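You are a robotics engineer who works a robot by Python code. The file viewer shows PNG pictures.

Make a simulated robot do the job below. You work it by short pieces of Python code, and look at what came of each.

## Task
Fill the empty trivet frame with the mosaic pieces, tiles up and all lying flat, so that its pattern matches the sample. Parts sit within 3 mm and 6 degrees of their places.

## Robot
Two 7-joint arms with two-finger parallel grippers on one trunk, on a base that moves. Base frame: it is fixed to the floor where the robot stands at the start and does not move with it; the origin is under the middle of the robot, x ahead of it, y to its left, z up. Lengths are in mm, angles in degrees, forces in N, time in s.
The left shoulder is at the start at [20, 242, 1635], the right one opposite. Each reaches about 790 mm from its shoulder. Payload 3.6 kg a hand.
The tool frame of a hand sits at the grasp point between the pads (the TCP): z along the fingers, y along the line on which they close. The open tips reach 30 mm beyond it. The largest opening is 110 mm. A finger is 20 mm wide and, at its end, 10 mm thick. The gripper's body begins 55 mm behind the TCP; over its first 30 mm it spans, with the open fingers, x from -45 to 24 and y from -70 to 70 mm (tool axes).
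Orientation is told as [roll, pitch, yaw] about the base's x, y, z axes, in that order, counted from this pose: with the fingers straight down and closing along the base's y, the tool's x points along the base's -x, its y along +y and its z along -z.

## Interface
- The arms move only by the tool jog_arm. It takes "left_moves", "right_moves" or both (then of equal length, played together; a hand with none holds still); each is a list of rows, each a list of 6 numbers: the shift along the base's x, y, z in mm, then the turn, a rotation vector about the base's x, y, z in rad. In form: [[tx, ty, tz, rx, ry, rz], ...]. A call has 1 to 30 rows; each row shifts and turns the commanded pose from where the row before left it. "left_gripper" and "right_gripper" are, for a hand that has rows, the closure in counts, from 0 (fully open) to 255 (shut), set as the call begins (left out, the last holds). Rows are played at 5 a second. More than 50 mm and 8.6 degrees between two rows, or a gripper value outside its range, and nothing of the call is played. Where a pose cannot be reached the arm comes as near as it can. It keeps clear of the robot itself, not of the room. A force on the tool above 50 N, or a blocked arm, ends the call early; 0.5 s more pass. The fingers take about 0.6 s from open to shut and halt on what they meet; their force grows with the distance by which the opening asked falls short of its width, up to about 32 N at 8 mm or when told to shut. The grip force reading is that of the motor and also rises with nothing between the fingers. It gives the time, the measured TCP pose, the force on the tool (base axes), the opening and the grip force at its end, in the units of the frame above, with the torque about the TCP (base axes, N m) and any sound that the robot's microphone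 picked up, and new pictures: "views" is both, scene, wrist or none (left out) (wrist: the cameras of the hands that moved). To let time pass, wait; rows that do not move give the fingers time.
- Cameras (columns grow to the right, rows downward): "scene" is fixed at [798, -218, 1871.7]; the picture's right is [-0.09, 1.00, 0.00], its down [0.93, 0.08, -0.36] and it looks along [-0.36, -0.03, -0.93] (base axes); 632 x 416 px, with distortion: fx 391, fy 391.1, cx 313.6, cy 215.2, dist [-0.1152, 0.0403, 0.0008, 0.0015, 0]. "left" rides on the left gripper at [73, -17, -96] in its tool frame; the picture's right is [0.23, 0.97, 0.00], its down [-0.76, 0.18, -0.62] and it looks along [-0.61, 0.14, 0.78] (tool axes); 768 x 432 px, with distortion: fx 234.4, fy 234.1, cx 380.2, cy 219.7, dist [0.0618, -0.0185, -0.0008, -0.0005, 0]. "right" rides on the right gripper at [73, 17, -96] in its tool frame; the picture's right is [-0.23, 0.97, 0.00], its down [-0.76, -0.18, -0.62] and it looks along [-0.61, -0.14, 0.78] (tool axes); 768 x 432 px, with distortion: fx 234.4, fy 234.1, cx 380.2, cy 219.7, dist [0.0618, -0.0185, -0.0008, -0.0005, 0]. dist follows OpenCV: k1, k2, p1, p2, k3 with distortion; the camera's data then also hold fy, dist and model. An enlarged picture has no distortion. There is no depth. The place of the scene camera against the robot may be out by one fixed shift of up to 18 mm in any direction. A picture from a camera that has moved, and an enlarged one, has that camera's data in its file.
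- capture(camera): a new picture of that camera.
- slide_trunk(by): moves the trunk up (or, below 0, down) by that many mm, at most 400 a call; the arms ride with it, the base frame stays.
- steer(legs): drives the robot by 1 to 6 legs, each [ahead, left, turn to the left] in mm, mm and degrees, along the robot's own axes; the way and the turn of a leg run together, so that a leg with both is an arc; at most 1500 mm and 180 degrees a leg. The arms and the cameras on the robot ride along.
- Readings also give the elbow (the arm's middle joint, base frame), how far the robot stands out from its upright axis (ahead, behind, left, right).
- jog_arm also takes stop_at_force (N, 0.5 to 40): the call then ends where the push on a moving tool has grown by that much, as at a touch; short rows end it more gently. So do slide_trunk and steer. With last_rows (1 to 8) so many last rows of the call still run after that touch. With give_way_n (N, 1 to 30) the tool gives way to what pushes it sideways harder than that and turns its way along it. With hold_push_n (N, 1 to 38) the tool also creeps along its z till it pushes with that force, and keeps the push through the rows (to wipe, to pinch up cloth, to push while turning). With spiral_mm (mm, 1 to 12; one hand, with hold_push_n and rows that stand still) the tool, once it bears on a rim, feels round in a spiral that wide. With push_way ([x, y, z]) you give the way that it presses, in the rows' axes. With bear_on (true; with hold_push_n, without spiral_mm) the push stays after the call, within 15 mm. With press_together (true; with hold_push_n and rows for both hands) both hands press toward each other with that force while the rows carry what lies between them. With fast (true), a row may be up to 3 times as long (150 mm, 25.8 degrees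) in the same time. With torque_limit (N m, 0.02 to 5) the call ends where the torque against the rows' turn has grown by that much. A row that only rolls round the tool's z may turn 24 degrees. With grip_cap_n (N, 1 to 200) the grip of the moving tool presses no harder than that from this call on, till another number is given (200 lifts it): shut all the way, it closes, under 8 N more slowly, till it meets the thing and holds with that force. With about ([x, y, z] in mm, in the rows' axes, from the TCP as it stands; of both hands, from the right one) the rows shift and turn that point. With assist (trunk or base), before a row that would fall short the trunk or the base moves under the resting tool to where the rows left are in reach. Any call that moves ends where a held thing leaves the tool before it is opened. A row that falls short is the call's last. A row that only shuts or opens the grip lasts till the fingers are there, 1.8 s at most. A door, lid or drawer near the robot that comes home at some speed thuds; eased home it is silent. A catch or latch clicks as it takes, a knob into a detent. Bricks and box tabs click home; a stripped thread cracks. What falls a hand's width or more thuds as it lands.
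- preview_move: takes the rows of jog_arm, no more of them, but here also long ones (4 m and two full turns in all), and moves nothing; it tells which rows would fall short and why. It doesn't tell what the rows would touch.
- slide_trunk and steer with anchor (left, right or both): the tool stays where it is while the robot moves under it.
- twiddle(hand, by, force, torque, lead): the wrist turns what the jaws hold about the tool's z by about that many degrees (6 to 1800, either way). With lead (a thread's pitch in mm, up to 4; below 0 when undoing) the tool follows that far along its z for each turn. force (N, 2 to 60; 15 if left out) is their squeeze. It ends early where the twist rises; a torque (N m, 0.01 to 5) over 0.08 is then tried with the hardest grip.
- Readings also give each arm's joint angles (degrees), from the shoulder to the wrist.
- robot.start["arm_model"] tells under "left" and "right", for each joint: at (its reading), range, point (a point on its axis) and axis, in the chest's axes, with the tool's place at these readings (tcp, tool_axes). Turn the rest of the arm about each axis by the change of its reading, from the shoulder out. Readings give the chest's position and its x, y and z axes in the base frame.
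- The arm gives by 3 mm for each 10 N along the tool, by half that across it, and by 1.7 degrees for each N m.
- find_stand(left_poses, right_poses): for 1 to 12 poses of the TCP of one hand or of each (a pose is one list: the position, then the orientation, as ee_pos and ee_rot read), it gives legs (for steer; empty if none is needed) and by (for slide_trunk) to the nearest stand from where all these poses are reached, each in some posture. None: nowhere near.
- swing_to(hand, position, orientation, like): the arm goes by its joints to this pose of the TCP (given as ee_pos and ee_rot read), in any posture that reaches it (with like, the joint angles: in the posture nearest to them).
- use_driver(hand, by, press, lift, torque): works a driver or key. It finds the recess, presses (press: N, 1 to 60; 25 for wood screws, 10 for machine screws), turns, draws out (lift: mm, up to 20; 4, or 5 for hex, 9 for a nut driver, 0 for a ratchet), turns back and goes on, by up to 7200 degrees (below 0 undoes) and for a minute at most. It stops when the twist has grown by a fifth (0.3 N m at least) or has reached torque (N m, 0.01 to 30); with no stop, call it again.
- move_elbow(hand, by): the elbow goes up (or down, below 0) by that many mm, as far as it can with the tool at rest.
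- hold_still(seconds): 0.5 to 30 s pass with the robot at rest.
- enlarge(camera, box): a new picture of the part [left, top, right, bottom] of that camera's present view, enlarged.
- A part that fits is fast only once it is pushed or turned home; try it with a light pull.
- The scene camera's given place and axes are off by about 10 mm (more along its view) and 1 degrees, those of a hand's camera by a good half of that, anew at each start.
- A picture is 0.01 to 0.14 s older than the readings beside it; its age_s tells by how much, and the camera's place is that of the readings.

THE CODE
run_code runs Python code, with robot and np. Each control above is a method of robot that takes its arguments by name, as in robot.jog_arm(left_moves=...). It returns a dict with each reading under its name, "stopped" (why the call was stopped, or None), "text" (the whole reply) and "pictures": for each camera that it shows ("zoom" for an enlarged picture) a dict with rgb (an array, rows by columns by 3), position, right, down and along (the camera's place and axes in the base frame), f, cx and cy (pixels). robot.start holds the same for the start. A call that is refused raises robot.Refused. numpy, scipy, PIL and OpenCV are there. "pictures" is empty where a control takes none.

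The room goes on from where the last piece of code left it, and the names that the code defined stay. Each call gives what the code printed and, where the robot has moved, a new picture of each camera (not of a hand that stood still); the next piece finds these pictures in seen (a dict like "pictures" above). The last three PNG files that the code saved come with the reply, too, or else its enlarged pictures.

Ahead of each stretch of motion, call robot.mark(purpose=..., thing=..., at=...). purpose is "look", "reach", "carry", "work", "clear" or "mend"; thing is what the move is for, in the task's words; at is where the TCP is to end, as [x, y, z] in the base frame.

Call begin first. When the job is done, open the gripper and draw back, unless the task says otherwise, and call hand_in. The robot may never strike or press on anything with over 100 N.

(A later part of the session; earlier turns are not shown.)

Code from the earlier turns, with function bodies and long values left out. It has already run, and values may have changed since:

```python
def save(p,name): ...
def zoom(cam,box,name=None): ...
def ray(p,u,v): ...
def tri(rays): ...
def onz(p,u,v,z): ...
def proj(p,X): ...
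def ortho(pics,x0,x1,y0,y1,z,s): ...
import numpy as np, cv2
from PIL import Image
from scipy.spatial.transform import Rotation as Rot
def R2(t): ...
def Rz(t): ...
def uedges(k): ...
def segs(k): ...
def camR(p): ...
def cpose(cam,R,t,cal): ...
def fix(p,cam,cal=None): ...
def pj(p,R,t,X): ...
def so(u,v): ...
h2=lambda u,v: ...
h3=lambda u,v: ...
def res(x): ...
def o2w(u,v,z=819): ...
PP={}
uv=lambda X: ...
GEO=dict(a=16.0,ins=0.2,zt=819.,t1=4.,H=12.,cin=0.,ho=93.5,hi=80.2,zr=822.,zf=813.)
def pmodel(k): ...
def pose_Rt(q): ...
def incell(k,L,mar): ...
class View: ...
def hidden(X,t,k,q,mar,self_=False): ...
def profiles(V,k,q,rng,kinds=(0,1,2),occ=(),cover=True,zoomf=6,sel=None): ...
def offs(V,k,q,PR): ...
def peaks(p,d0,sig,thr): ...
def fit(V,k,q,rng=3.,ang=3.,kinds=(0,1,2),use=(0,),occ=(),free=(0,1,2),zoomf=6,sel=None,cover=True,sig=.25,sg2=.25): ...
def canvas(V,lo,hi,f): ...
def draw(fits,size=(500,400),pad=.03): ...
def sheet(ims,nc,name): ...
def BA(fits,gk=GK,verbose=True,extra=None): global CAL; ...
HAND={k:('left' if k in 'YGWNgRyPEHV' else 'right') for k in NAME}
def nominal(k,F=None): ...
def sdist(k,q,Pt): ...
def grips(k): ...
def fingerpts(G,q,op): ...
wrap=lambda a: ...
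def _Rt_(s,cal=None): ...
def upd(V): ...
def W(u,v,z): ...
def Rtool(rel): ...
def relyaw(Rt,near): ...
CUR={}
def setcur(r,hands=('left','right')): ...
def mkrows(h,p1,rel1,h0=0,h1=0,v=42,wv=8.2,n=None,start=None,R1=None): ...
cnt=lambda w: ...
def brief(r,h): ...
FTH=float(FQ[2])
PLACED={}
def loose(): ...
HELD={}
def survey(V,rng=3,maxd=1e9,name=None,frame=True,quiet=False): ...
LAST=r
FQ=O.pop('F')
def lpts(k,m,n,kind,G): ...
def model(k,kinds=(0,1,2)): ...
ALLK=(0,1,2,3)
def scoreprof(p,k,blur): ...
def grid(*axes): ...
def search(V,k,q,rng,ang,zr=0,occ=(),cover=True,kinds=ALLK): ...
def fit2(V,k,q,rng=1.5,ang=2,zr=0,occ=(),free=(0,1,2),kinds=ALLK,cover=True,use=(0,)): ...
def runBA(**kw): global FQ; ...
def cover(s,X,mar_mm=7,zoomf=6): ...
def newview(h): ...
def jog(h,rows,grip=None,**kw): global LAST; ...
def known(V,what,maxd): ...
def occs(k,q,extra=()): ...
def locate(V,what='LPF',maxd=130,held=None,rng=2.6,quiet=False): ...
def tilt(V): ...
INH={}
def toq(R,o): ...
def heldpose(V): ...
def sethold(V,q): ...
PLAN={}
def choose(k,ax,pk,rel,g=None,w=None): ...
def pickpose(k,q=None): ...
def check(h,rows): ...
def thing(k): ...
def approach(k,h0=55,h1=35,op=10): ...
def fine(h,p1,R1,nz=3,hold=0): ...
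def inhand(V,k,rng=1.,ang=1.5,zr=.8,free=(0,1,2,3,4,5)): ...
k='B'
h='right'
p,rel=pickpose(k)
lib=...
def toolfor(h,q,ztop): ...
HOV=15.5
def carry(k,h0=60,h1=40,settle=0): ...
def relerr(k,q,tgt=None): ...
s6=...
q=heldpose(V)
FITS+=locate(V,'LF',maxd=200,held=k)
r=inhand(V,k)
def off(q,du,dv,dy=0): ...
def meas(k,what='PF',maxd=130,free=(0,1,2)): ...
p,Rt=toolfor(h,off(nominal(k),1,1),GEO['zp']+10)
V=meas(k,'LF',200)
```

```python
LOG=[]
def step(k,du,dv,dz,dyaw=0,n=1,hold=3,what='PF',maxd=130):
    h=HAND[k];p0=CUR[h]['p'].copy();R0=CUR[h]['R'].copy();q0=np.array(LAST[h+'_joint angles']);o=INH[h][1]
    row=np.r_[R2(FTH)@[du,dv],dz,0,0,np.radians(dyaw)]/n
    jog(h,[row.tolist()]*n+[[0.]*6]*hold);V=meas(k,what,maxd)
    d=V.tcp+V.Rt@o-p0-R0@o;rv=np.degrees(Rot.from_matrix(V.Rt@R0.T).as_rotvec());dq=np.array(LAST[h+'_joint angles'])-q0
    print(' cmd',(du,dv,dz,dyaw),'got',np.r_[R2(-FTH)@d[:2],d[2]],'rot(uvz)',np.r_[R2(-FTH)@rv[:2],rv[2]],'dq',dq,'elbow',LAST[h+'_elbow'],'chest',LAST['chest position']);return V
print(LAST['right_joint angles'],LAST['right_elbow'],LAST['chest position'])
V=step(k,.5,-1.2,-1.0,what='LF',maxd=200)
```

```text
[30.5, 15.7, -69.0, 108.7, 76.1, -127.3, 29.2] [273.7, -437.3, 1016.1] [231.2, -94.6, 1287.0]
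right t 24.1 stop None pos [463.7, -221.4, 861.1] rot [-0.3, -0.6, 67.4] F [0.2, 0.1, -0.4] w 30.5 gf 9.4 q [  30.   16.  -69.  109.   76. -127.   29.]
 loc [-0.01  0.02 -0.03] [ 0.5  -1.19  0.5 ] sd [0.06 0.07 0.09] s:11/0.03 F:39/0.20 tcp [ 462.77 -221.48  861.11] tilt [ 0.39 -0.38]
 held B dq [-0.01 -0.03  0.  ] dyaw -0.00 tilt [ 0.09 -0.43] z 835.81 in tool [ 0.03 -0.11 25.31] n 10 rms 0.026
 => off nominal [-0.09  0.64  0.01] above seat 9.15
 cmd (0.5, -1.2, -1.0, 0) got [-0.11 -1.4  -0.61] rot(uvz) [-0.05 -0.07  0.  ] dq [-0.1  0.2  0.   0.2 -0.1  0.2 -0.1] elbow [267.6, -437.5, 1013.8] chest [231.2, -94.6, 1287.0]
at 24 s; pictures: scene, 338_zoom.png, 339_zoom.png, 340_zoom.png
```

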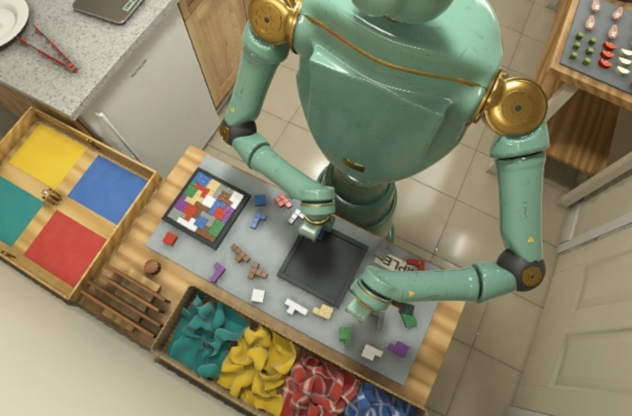

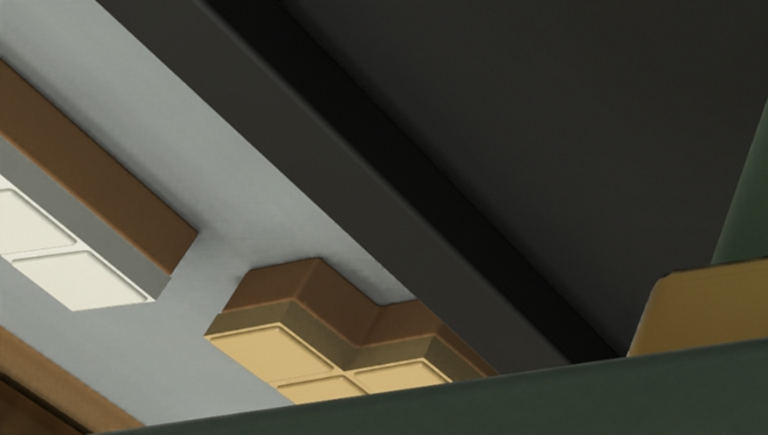

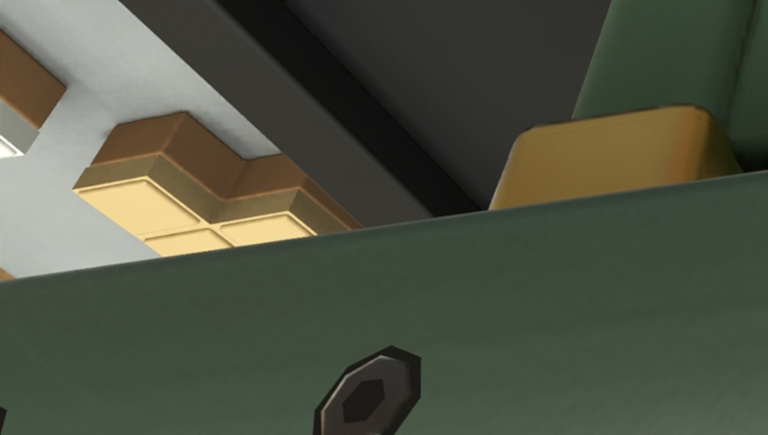

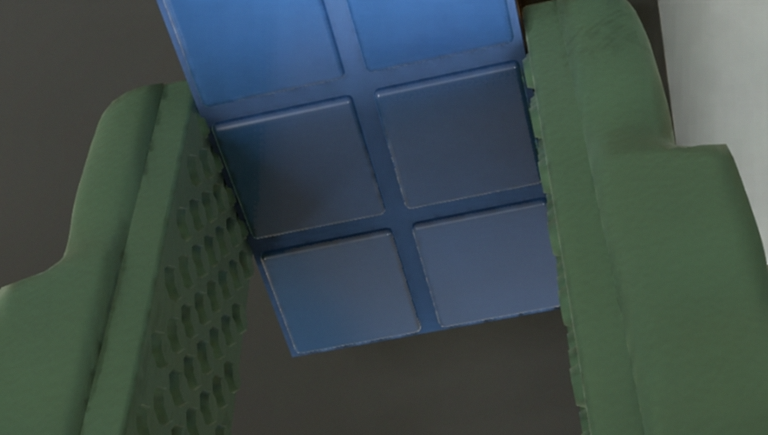

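```python
AM=robot.start['arm_model']
def fk(h,q,r=None):
    r=r or LAST;m=AM[h];R=np.eye(3);t=np.zeros(3);A=[];P=[]
    for i in range(7):
        a=np.array(m['axis'][i]);a/=np.linalg.norm(a);p=np.array(m['point'][i]);A.append(R@a);P.append(R@p+t)
        Ri=Rot.from_rotvec(a*np.radians(q[i]-m['at'][i])).as_matrix();t=R@(p-Ri@p)+t;R=R@Ri
    C=np.array(r['chest axes']).T;c=np.array(r['chest position']);x=R@np.array(m['tcp'])+t
    J=np.stack([np.r_[C@np.cross(a,x-p)*np.pi/180,C@a] for a,p in zip(A,P)],1)
    return C@x+c,C@R@np.array(m['tool_axes']).T,J
U6=np.kron(np.eye(2),Rz(-FTH))
x,R,J=fk('right',LAST['right_joint angles']);print(x);J=U6@J;print(J)
np.set_printoptions(precision=3)
print('null',np.linalg.svd(J)[2][-1])
for nm,d in(('cmd',[.5,-1.2,-1,0,0,0]),('got',[-.14,-1.38,-.61,-.05,-.07,0]),('cmd4',[-1.61,1.72,-7.7,.38,.11,.28]),('got4',[-2.7,2.75,-8,.7,-.17,.29])):print(nm,np.linalg.pinv(J)@d)
np.set_printoptions(precision=2)
Image.fromarray(draw(V.M+[V.H],(1400,900),.12)).save('a.png')
```

```text
[ 461.1  -219.36  861.35]
[[ 7.41  1.73  5.25 -1.49 -3.13 -1.41  0.  ]
 [ 0.07 -8.49 -0.42  2.94  0.88  2.5  -0.  ]
 [ 4.2  -3.34  2.74  4.35 -0.    0.02 -0.  ]
 [ 0.01 -0.9   0.43  0.8   0.26  0.76  0.  ]
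 [-1.   -0.01 -0.27 -0.34  0.94  0.43  0.01]
 [ 0.   -0.44 -0.86  0.5   0.21 -0.49 -1.  ]]
null [ 0.539  0.199 -0.587 -0.     0.175  0.501  0.209]
cmd [-0.073  0.19   0.074 -0.062 -0.223  0.329 -0.388]
got [-0.098  0.228 -0.003  0.131 -0.192  0.137 -0.141]
cmd4 [-0.75  -0.091 -0.157 -1.029 -2.141  2.336 -2.228]
got4 [-1.006 -0.045 -0.242 -0.765 -2.869  2.843 -2.458]
at 24 s; pictures: a.png
```

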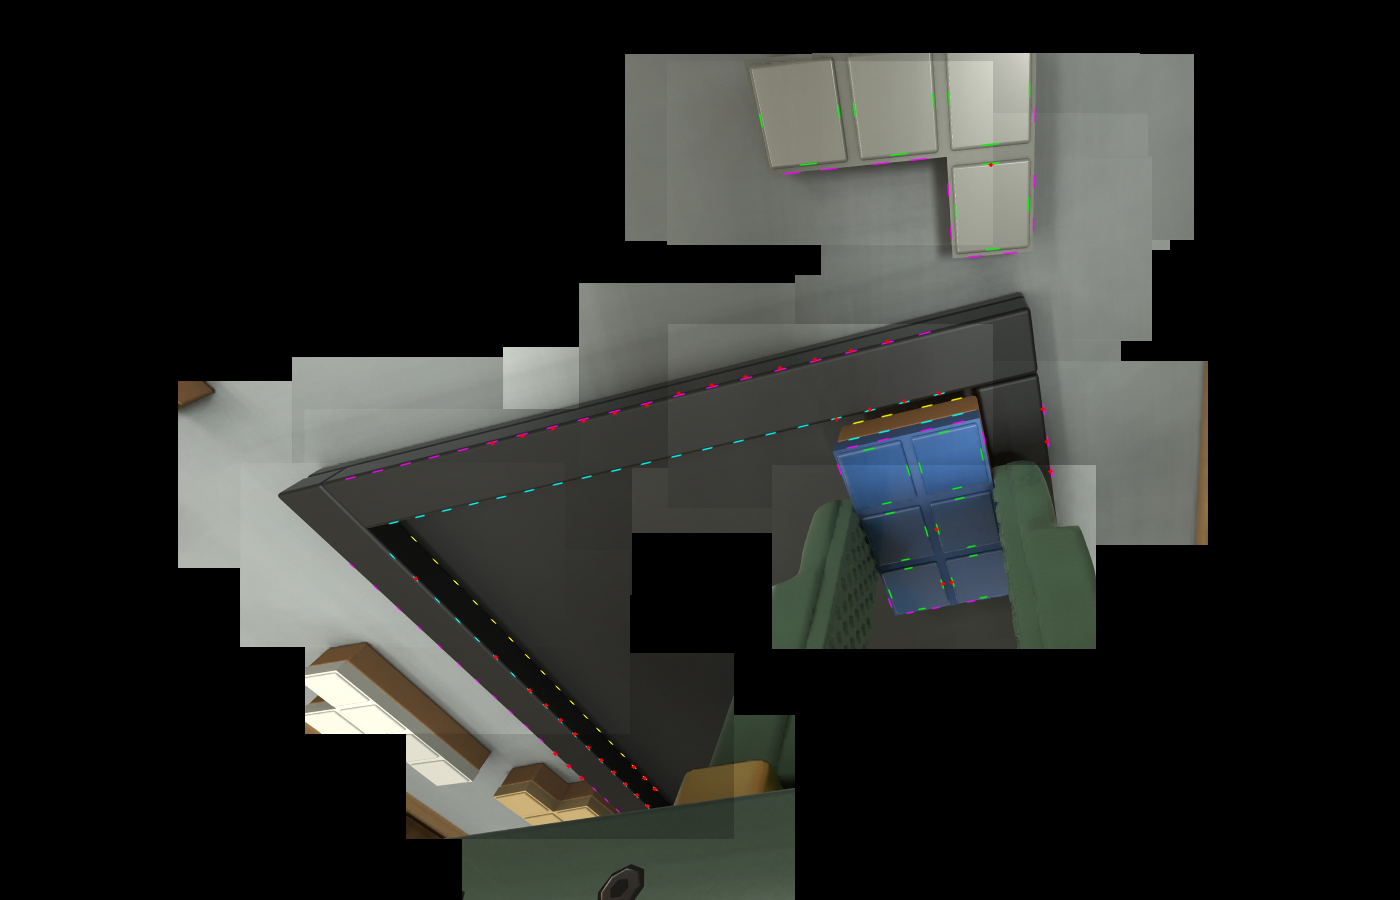

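```python
def small(name='a.png'): Image.fromarray(np.zeros((8,8,3),np.uint8)).save(name)
V=step(k,.4,-.3,-2.0,what='LF',maxd=200)
if abs(LAST['right_ft_force'][2])<2.5:
    V=step(k,0,0,-3.0,what='LF',maxd=200)
Image.fromarray(draw([V.H],(900,700),.25)).save('a.png')
```

```text
right t 25.0 stop None pos [464.4, -220.7, 859.4] rot [-0.3, -0.6, 67.4] F [0.0, 0.3, -0.1] w 30.5 gf 9.1 q [  30.   16.  -69.  108.   76. -126.   28.]
 loc [0.01 0.02 0.09] [-1.12 -1.81 -0.43] sd [0.06 0.06 0.09] s:11/0.02 F:38/0.09 tcp [ 463.37 -221.69  859.49] tilt [ 0.42 -0.36]
 held B dq [0.01 0.02 0.  ] dyaw 0.00 tilt [ 0.11 -0.4 ] z 834.18 in tool [ 0.01 -0.11 25.31] n 10 rms 0.021
 => off nominal [0.53 0.71 0.25] above seat 7.53
 cmd (0.4, -0.3, -2.0, 0) got [ 0.61  0.04 -1.62] rot(uvz) [0.01 0.03 0.23] dq [ 0.   0.   0.  -0.5 -0.5  0.6 -0.6] elbow [267.6, -437.5, 1013.8] chest [231.2, -94.6, 1287.0]
right t 25.9 stop None pos [463.7, -221.4, 856.1] rot [-0.2, -0.6, 67.4] F [-0.5, 0.1, 0.5] w 30.5 gf 9.8 q [  30.   16.  -69.  108.   75. -126.   28.]
 loc [0.01 0.01 0.1 ] [ 1.53 -1.24  1.1 ] sd [0.05 0.06 0.08] s:12/0.02 F:38/0.09 tcp [ 462.81 -221.96  856.38] tilt [ 0.4  -0.34]
 held B dq [-0.    0.02  0.  ] dyaw 0.00 tilt [ 0.09 -0.39] z 831.08 in tool [-0.01 -0.11 25.31] n 10 rms 0.018
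 => off nominal [0.11 0.24 0.24] above seat 4.43
 cmd (0, 0, -3.0, 0) got [-0.41 -0.48 -3.1 ] rot(uvz) [-0.02  0.01 -0.02] dq [-0.3  0.1 -0.1 -0.3 -0.7  0.7 -0.7] elbow [269.1, -438.1, 1015.3] chest [231.2, -94.6, 1287.0]
at 26 s; pictures: scene, right, a.png
```

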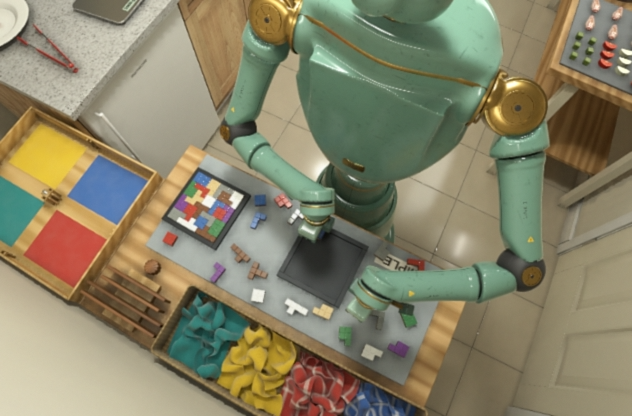

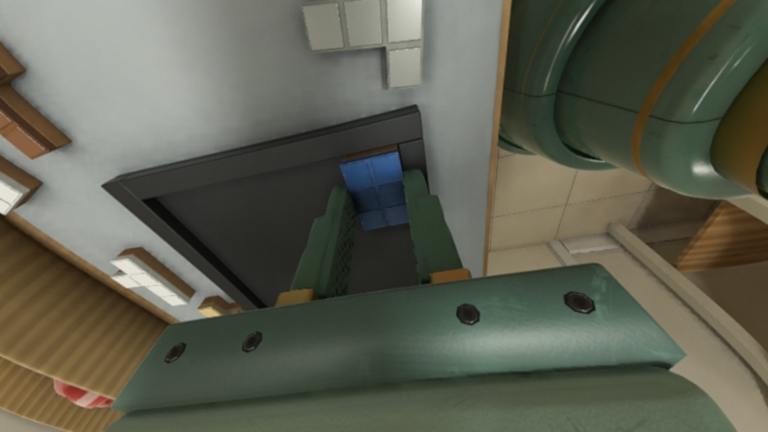

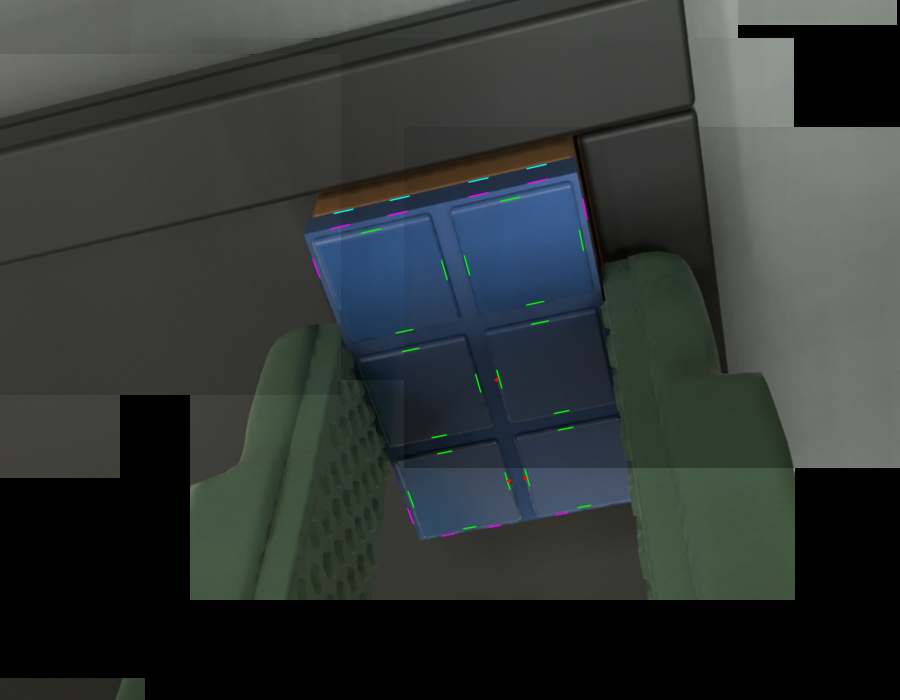

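```python
for i in range(2):
    r=robot.hold_still(seconds=.8);setcur(r);V=meas(k,'LF',200)
for i in range(2):
    V=step(k,0,0,0,what='LF',maxd=200)
small()
```

```text
loc [0.01 0.01 0.1 ] [ 1.5  -1.26  1.1 ] sd [0.05 0.06 0.08] s:12/0.02 F:38/0.09 tcp [ 462.88 -221.87  856.49] tilt [ 0.39 -0.36]
 held B dq [-0.01 -0.03  0.  ] dyaw -0.01 tilt [ 0.09 -0.4 ] z 831.19 in tool [ 0.02 -0.11 25.31] n 10 rms 0.021
 => off nominal [0.15 0.32 0.24] above seat 4.54
 loc [0.01 0.01 0.1 ] [ 1.5  -1.27  1.11] sd [0.05 0.06 0.08] s:12/0.02 F:38/0.09 tcp [ 462.88 -221.89  856.5 ] tilt [ 0.39 -0.36]
 held B dq [0.01 0.02 0.  ] dyaw 0.01 tilt [ 0.09 -0.4 ] z 831.19 in tool [-0.   -0.1  25.31] n 10 rms 0.018
 => off nominal [0.16 0.33 0.25] above seat 4.54
right t 28.4 stop None pos [463.8, -221.3, 856.2] rot [-0.3, -0.6, 67.4] F [-1.0, 1.1, -0.2] w 30.5 gf 9.7 q [  30.   16.  -69.  108.   75. -126.   28.]
 loc [0.01 0.01 0.1 ] [ 1.49 -1.3   1.09] sd [0.05 0.06 0.08] s:12/0.02 F:38/0.09 tcp [ 462.88 -221.92  856.48] tilt [ 0.39 -0.36]
 held B dq [0. 0. 0.] dyaw -0.00 tilt [ 0.08 -0.4 ] z 831.18 in tool [-0.   -0.11 25.31] n 10 rms 0.018
 => off nominal [0.17 0.3  0.25] above seat 4.53
 cmd (0, 0, 0, 0) got [ 0.01 -0.02 -0.01] rot(uvz) [ 0. -0. -0.] dq [ 0.  -0.1  0.   0.   0.   0.   0. ] elbow [267.7, -436.5, 1014.0] chest [231.2, -94.6, 1287.0]
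right t 29.3 stop None pos [463.8, -221.3, 856.2] rot [-0.3, -0.6, 67.4] F [1.1, -0.2, -0.3] w 30.5 gf 9.4 q [  30.   16.  -69.  108.   75. -126.   28.]
 loc [0.01 0.01 0.11] [ 1.49 -1.29  1.1 ] sd [0.05 0.06 0.08] s:12/0.01 F:38/0.09 tcp [ 462.88 -221.9   856.49] tilt [ 0.39 -0.36]
 held B dq [-0.  0.  0.] dyaw 0.00 tilt [ 0.09 -0.4 ] z 831.19 in tool [-0.   -0.1  25.31] n 10 rms 0.019
 => off nominal [0.17 0.32 0.25] above seat 4.54
 cmd (0, 0, 0, 0) got [-0.    0.02  0.01] rot(uvz) [0. 0. 0.] dq [0. 0. 0. 0. 0. 0. 0.] elbow [267.7, -436.5, 1014.0] chest [231.2, -94.6, 1287.0]
at 29 s; pictures: scene, a.png
```

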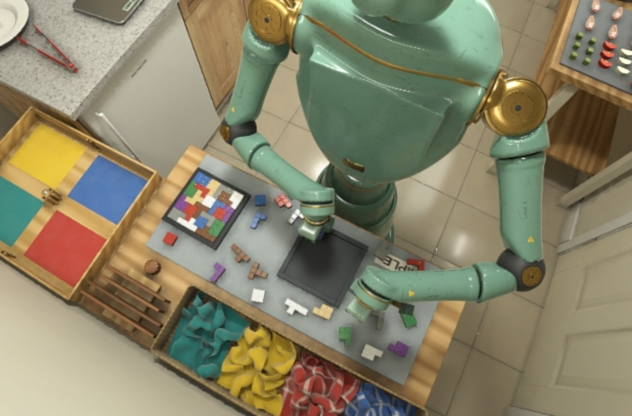

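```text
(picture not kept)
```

```python
V=step(k,-.17,-.32,-3.3,-.25,what='LF',maxd=200,hold=4)
e=relerr(k,V.H['q'])
if np.abs(e[:2]).max()>.2: V=step(k,-e[0],-e[1],0,0,what='LF',maxd=200,hold=4)
Image.fromarray(draw([V.H],(900,700),.25)).save('a.png')
```

```text
right t 30.4 stop None pos [463.0, -222.3, 853.1] rot [-0.2, -0.5, 66.9] F [-0.3, -0.6, 0.4] w 30.5 gf 9.5 q [  30.   16.  -69.  108.   74. -125.   28.]
 loc [0.01 0.02 0.09] [ 1.02 -1.67 -0.17] sd [0.05 0.06 0.07] s:13/0.01 F:37/0.10 tcp [ 462.86 -222.    853.43] tilt [ 0.43 -0.31]
 held B dq [-0.01 -0.01  0.  ] dyaw 0.02 tilt [ 0.13 -0.35] z 828.12 in tool [ 0.01 -0.1  25.31] n 10 rms 0.025
 => off nominal [ 0.15  0.22 -0.23] above seat 1.47
 cmd (-0.17, -0.32, -3.3, -0.25) got [-0.01 -0.09 -3.06] rot(uvz) [ 0.02  0.07 -0.5 ] dq [-0.2  0.   0.1 -0.5 -0.7  0.8 -0.2] elbow [264.7, -437.3, 1016.0] chest [231.1, -94.6, 1287.0]
right t 31.5 stop None pos [463.0, -222.3, 853.1] rot [-0.2, -0.5, 66.9] F [0.0, -0.5, 0.1] w 30.5 gf 9.3 q [  30.   16.  -69.  108.   74. -125.   28.]
 loc [0.   0.02 0.09] [ 1.04 -1.67 -0.18] sd [0.05 0.06 0.07] s:13/0.01 F:37/0.09 tcp [ 462.88 -222.    853.42] tilt [ 0.44 -0.3 ]
 held B dq [-0. -0.  0.] dyaw 0.00 tilt [ 0.14 -0.34] z 828.12 in tool [ 0.01 -0.1  25.31] n 10 rms 0.026
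 => off nominal [ 0.16  0.22 -0.24] above seat 1.47
 cmd (np.float64(-0.15172507040931893), np.float64(-0.21904152313535555), 0, 0) got [ 0.01  0.01 -0.01] rot(uvz) [ 0.    0.01 -0.01] dq [0. 0. 0. 0. 0. 0. 0.] elbow [264.7, -437.3, 1016.0] chest [231.1, -94.6, 1287.0]
at 32 s; pictures: scene, right, a.png
```

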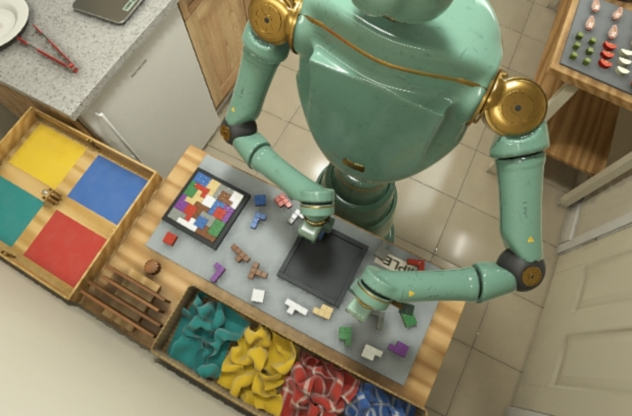

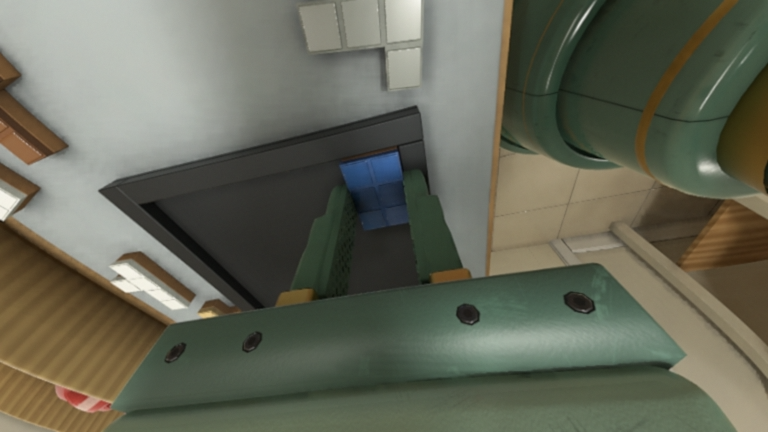

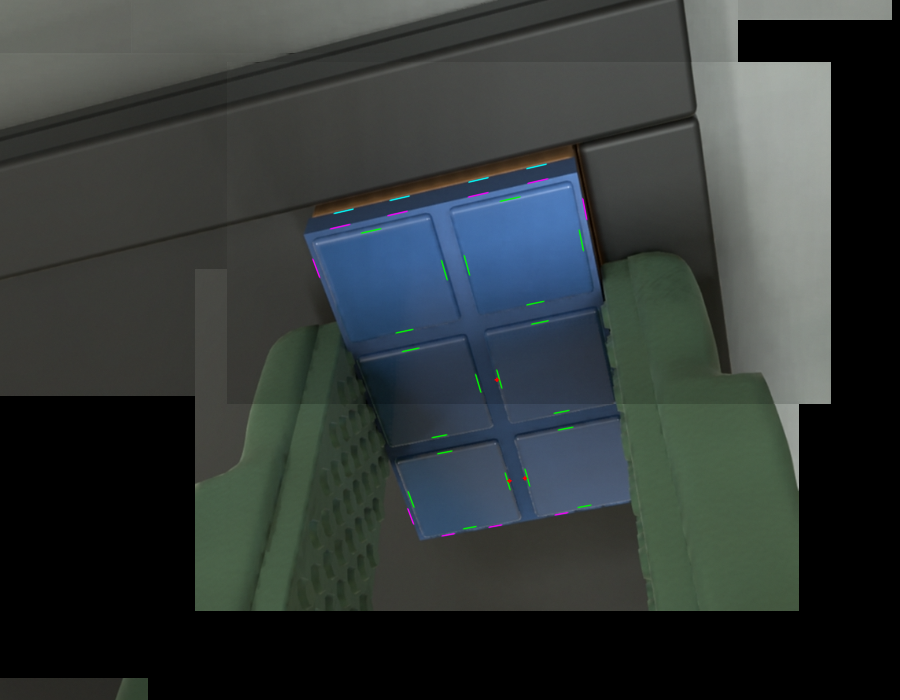

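```python
np.set_printoptions(precision=3)
Jp=J.copy();Jp[:3]+=np.cross(np.radians(J[3:].T),[0,0,-25.3]).T
for c_,g_ in(([.5,-1.2,-1,0,0,0],[-.11,-1.4,-.61,-.05,-.07,0]),([.4,-.3,-2,0,0,0],[.61,.04,-1.62,.01,.03,.11]),([0,0,-3,0,0,0],[-.36,-.39,-2.99,-.02,0,0]),([-.17,-.32,-3.3,0,0,-.25],[-.01,-.09,-3.06,.02,.07,-.5]),([-.15,-.22,0,0,0,0],[0]*6)):
    a=np.linalg.pinv(Jp)@c_;b=np.linalg.pinv(Jp)@g_;print('cmd',a,'\ngot',b,'\n   diff',b-a)
np.set_printoptions(precision=2)
def release(k,op=6):
    h=HAND[k];robot.mark(purpose='clear',thing=thing(k),at=CUR[h]['p'].tolist());q=toq(CUR[h]['R']@INH[h][0],CUR[h]['p']+CUR[h]['R']@INH[h][1])
    jog(h,[[0.]*6]*2,cnt(PLAN[k]['w']+op))
    V=newview(h);locate(V,'LPF' if len(PLACED)<3 else 'PF',maxd=200 if len(PLACED)<3 else 130,held=k);HELD.pop(h)
    r=fit2(V,k,np.r_[q[:3],GEO['zp']],rng=1.5,ang=3,occ=occs(k,q));PLACED[k]=r['q'][:3];r['placed']=True;V.H=r
    r6=fit(V,k,np.r_[r['q'],0,0],rng=0,kinds=ALLK,free=range(6),cover=False,sig=.15,occ=occs(k,q))
    print(' placed',k,relerr(k,r['q']),'n',r['n_'],'rms %.3f'%r['rms'],'| free fit dz %.2f'%(r6['q'][3]-GEO['zp']),'tilt',np.degrees(r6['q'][4:]),'rms %.3f'%r6['rms'])
    Image.fromarray(draw([r],(900,650),.3)).save('a.png');return V
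V=release('B')
```

```text
cmd [-0.073  0.19   0.074 -0.062 -0.223  0.329 -0.388] 
got [-0.098  0.228 -0.003  0.131 -0.192  0.137 -0.14 ] 
   diff [-0.025  0.038 -0.077  0.193  0.031 -0.192  0.248]
cmd [-0.13   0.033  0.012 -0.319 -0.492  0.545 -0.558] 
got [-0.057 -0.026  0.02  -0.353 -0.359  0.471 -0.601] 
   diff [ 0.073 -0.059  0.009 -0.034  0.134 -0.074 -0.044]
cmd [-0.23  -0.01  -0.047 -0.449 -0.76   0.76  -0.716] 
got [-0.264  0.059 -0.066 -0.35  -0.745  0.716 -0.656] 
   diff [-0.033  0.069 -0.019  0.099  0.015 -0.044  0.061]
cmd [-0.305  0.04  -0.021 -0.423 -0.847  0.809 -0.54 ] 
got [-0.285 -0.014  0.047 -0.472 -0.719  0.738 -0.288] 
   diff [ 0.021 -0.054  0.068 -0.048  0.128 -0.071  0.253]
cmd [-0.019  0.043 -0.002  0.053 -0.    -0.003  0.01 ] 
got [0. 0. 0. 0. 0. 0. 0.] 
   diff [ 0.019 -0.043  0.002 -0.053  0.     0.003 -0.01 ]
right t 32.3 stop None pos [462.5, -222.5, 853.0] rot [0.1, -0.5, 66.9] F [0.0, 0.6, 0.2] w 37.3 gf 0.0 q [  30.   16.  -69.  108.   74. -125.   28.]
 loc [ 0.01 -0.02  0.06] [ 0.48 -0.07  0.19] sd [0.05 0.06 0.08] s:13/0.02 F:35/0.08 tcp [ 462.47 -222.26  853.51] tilt [ 0.53 -0.08]
 placed B [ 0.54 -0.07 -0.54] n 20 rms 0.019 | free fit dz 0.07 tilt [-0.02 -0.04] rms 0.014
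at 32 s; pictures: scene, right, a.png
```

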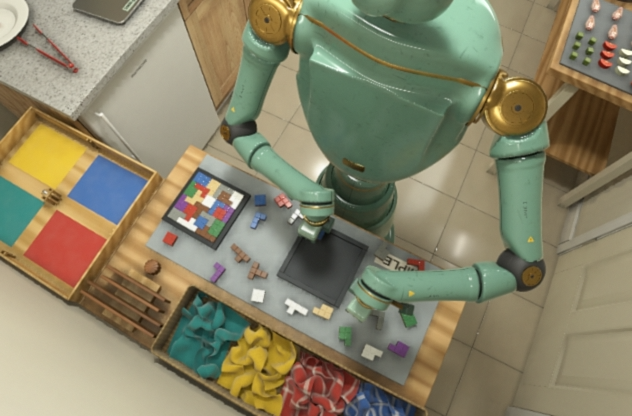

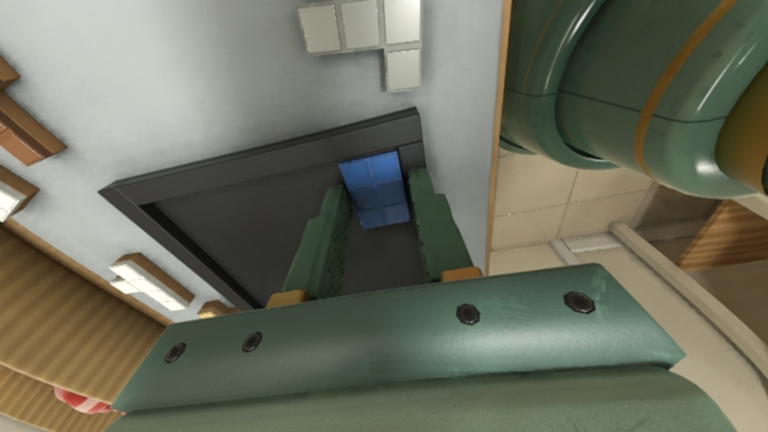

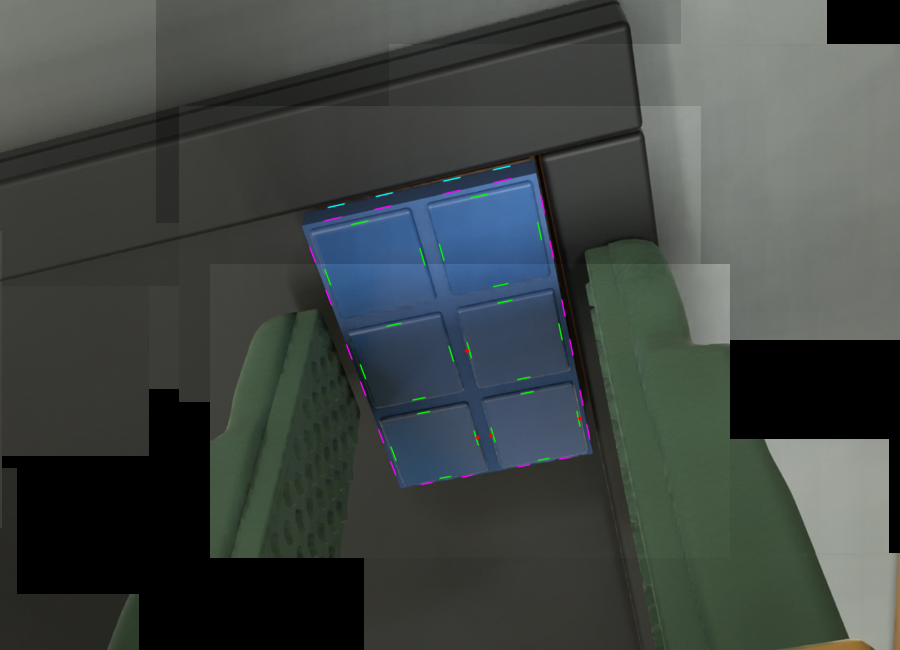

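```python
def refit(V,ks,verbose=True,rng=1.5):
    out=[]
    for j in ks:
        q=np.r_[PLACED[j],GEO['zp']];ex=[(HELD[V.cam],heldpose(V))] if V.cam in HELD else []
        r=fit2(V,j,q,rng=rng,ang=2,occ=occs(j,q,ex))
        if r and r['n_']>=9 and r['rms']<.1:
            n=r['n'][r['kd']==0]
            if min((np.abs(n[:,0])>.5).sum(),(np.abs(n[:,1])>.5).sum())<3:continue
            PLACED[j]=r['q'][:3];out.append(r);r['placed']=True
    if verbose:print(' seats',' '.join('%s%s(%d/%.2f)'%(r['k'],relerr(r['k'],r['q']),r['n_'],r['rms']) for r in out))
    return out
robot.mark(purpose='work',thing=thing('B'),at=(CUR[h]['p']+W(-3.4,0,0)).tolist())
p0=CUR[h]['p'].copy()
jog(h,[np.r_[W(-a,0,0),0,0,0].tolist() for a in(1.6,1.1,.7)]+[[0.]*6]*3)
V=newview(h);qB=PLACED.pop('B');HELD[h]='B';sethold(V,np.r_[qB,GEO['zp']]);locate(V,'LF',200,held='B');HELD.pop(h);PLACED['B']=qB
print(uv(V.tcp-p0));fs=refit(V,'B');Image.fromarray(draw(fs+V.M,(1400,900),.1)).save('a.png')
```

```text
right t 33.6 stop None pos [461.3, -221.6, 852.5] rot [0.1, -0.5, 66.9] F [1.4, 0.2, 0.9] w 37.3 gf 0.0 q [  29.   16.  -68.  108.   74. -126.   28.]
 loc [0.01 0.02 0.04] [-0.16 -0.94 -0.28] sd [0.04 0.06 0.07] s:13/0.02 F:35/0.09 tcp [ 460.28 -220.88  853.27] tilt [ 0.44 -0.12]
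[-2.56  0.42]
 seats B[ 0.12 -0.27 -0.22](16/0.04)
at 34 s; pictures: scene, a.png
```

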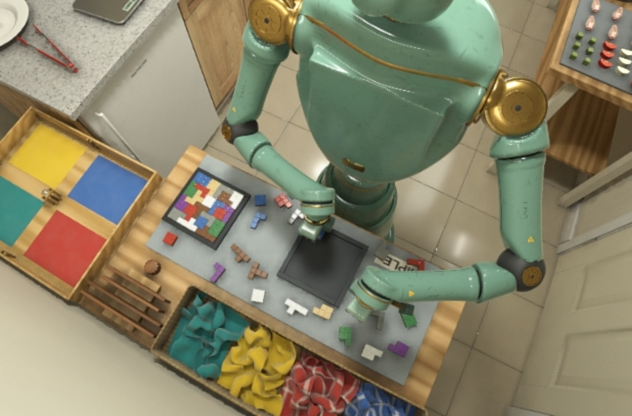

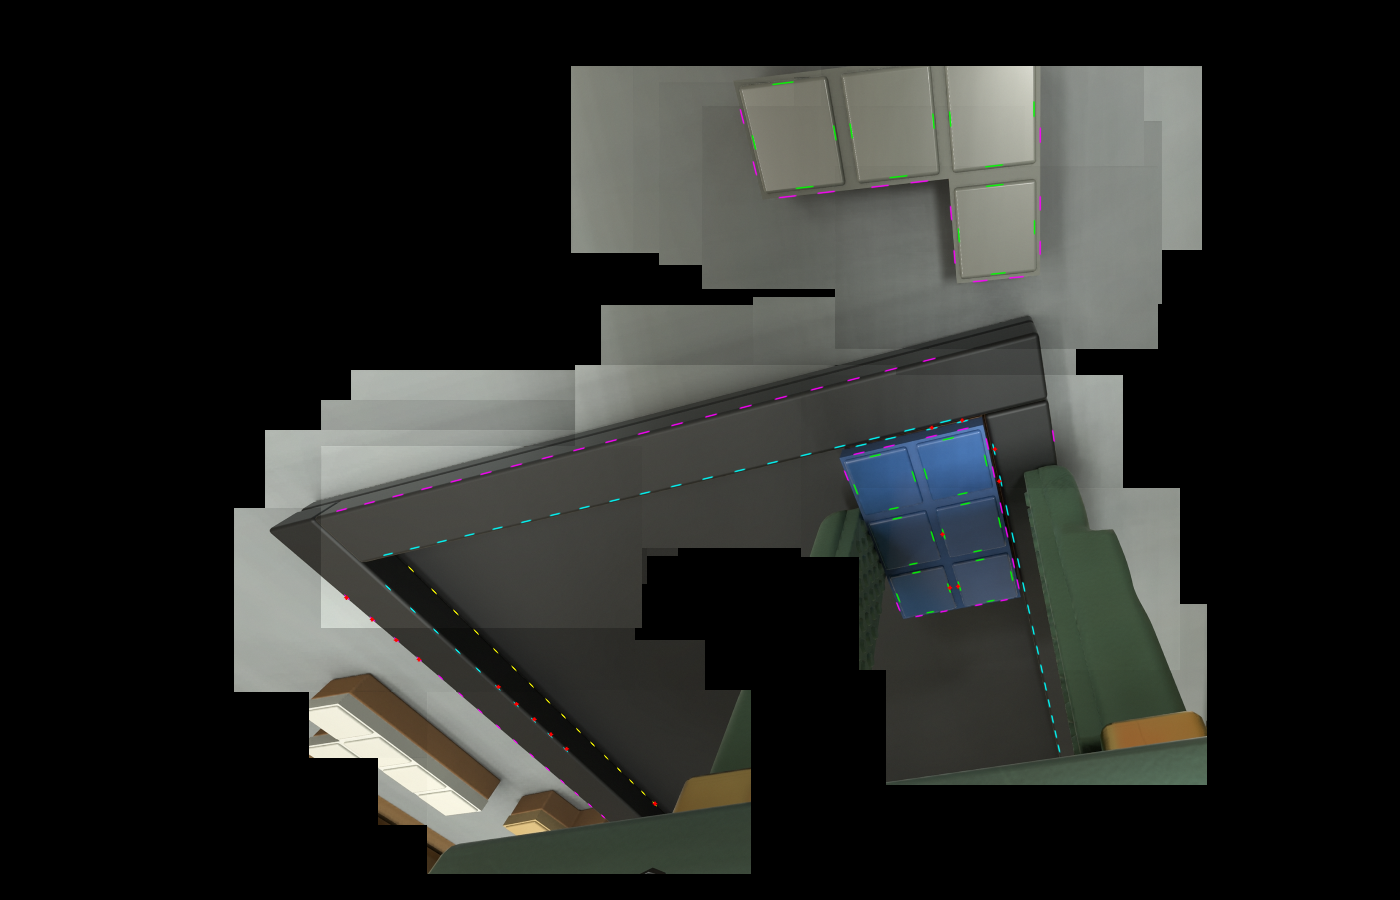

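```python
r=robot.hold_still(seconds=1.5);setcur(r);brief(r,h)
def crop(V,X,half=.06,f=5000,gain=2.5):
    c=V.nrm(X)[0];lo=c-half;im=canvas(V,lo,c+half,f);return np.clip(im.astype(float)*gain,0,255).astype(np.uint8),lo
def F2W(a,b,z): return np.r_[FQ[:2]+R2(FQ[2])@[a,b],z]
im,lo=crop(V,F2W(-80,-76,822),.08,6000)
for X,c in((F2W(-80.39,-76,822.1),(255,0,0)),(F2W(-80.39,-76,813.7),(255,255,0))):
    u=(V.nrm(X)[0]-lo)*6000;cv2.circle(im,(int(u[0]),int(u[1])),2,c,-1)
Image.fromarray(im).save('a.png');print(R2(-FTH)@(V.Rt_()[1][:2]-FQ[:2]))
```

```text
right t 35.1 stop None pos [461.3, -221.6, 852.5] rot [0.1, -0.5, 66.9] F [1.0, -0.3, 1.5] w 37.3 gf 0.0 q [  29.   16.  -68.  108.   74. -126.   28.]
[ -85.24 -129.79]
at 35 s; pictures: scene, a.png
```

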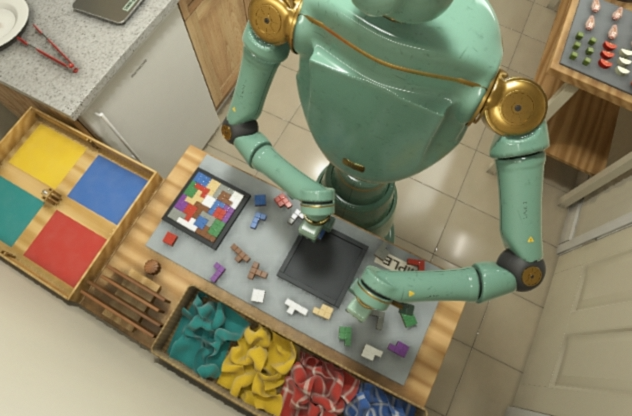

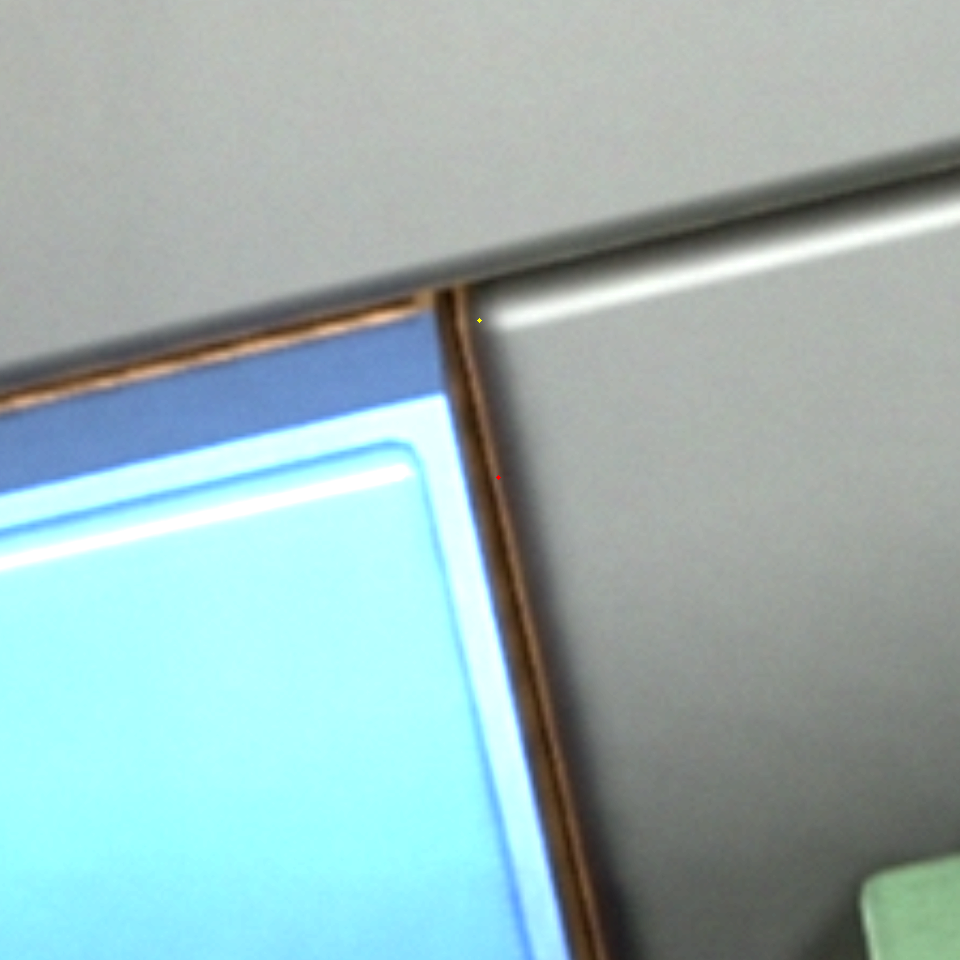

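```python
FITS+=[m for m in V.M]
def approach(k,h0=55,h1=35,op=10,pre=None,dz=14):
    h=HAND[k];p,rel=pickpose(k);st=dict(CUR[h]);rows=[]
    if pre is not None: rows=[np.r_[pre,0,0,0].tolist()];st['p']=st['p']+pre
    rows+=mkrows(h,p+[0,0,dz],rel,h0,h1,start=st);check(h,rows)
    robot.mark(purpose='reach',thing=thing(k),at=p.tolist());w=PLAN[k]['w']+op
    if h0 and w<CUR[h]['w']-1:
        z=np.cumsum([r[2] for r in rows]);i=int(np.argmax(z>9))+1
        jog(h,rows[:i]);rows=rows[i:]
    jog(h,rows+[[0.]*6]*min(2,max(0,30-len(rows))),cnt(w))
    V=newview(h);locate(V,maxd=150);print(' err',V.tcp-p-[0,0,dz],round(CUR[h]['rel']-rel,2));return V
choose('p',1,-9,0,w=15.5)
VRp=approach('p',pre=W(1,0,3),dz=20)
choose('g',1,-156,0,w=31.5)
V=approach('g',h0=0,h1=25)
Image.fromarray(draw(V.M,(1000,700))).save('a.png')
```

```text
right t 35.9 stop None pos [463.9, -226.5, 867.8] rot [0.1, -0.6, 66.9] F [-0.1, -0.9, 0.1] w 37.3 gf 0.1 q [  31.   16.  -68.  110.   79. -130.   31.]
right t 39.2 stop None pos [607.2, -480.3, 867.5] rot [0.0, 0.1, -31.0] F [0.4, -0.2, -0.1] w 25.4 gf 0.1 q [  44.   20.  -42.   69.   75. -112.   73.]
 loc [-0.01  0.02 -0.  ] [ 0.09 -0.74  0.07] sd [0.06 0.06 0.04] p:20/0.03 w:16/0.01 n:7/0.03 m:11/0.02 tcp [ 606.67 -479.45  867.05] tilt [0.06 0.07]
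 err [-0.98 -0.11  0.46] 0.44
left t 41.6 stop None pos [736.7, -124.6, 862.4] rot [-0.2, 0.4, -179.1] F [-0.7, 0.5, 0.9] w 42.0 gf 0.0 q [ 56.  24. -71.  72.  86. -98. -82.]
 loc [-0.01 -0.02 -0.08] [ 0.11 -0.88  0.83] sd [0.05 0.06 0.05] g:20/0.03 P:3/0.15 Y:4/0.05 G:16/0.04 W:20/0.02 tcp [ 735.63 -125.74  861.71] tilt [ 0.23 -0.28]
 err [ 0.57 -0.46  1.12] 0.02
at 42 s; pictures: scene, right, left, a.png
```

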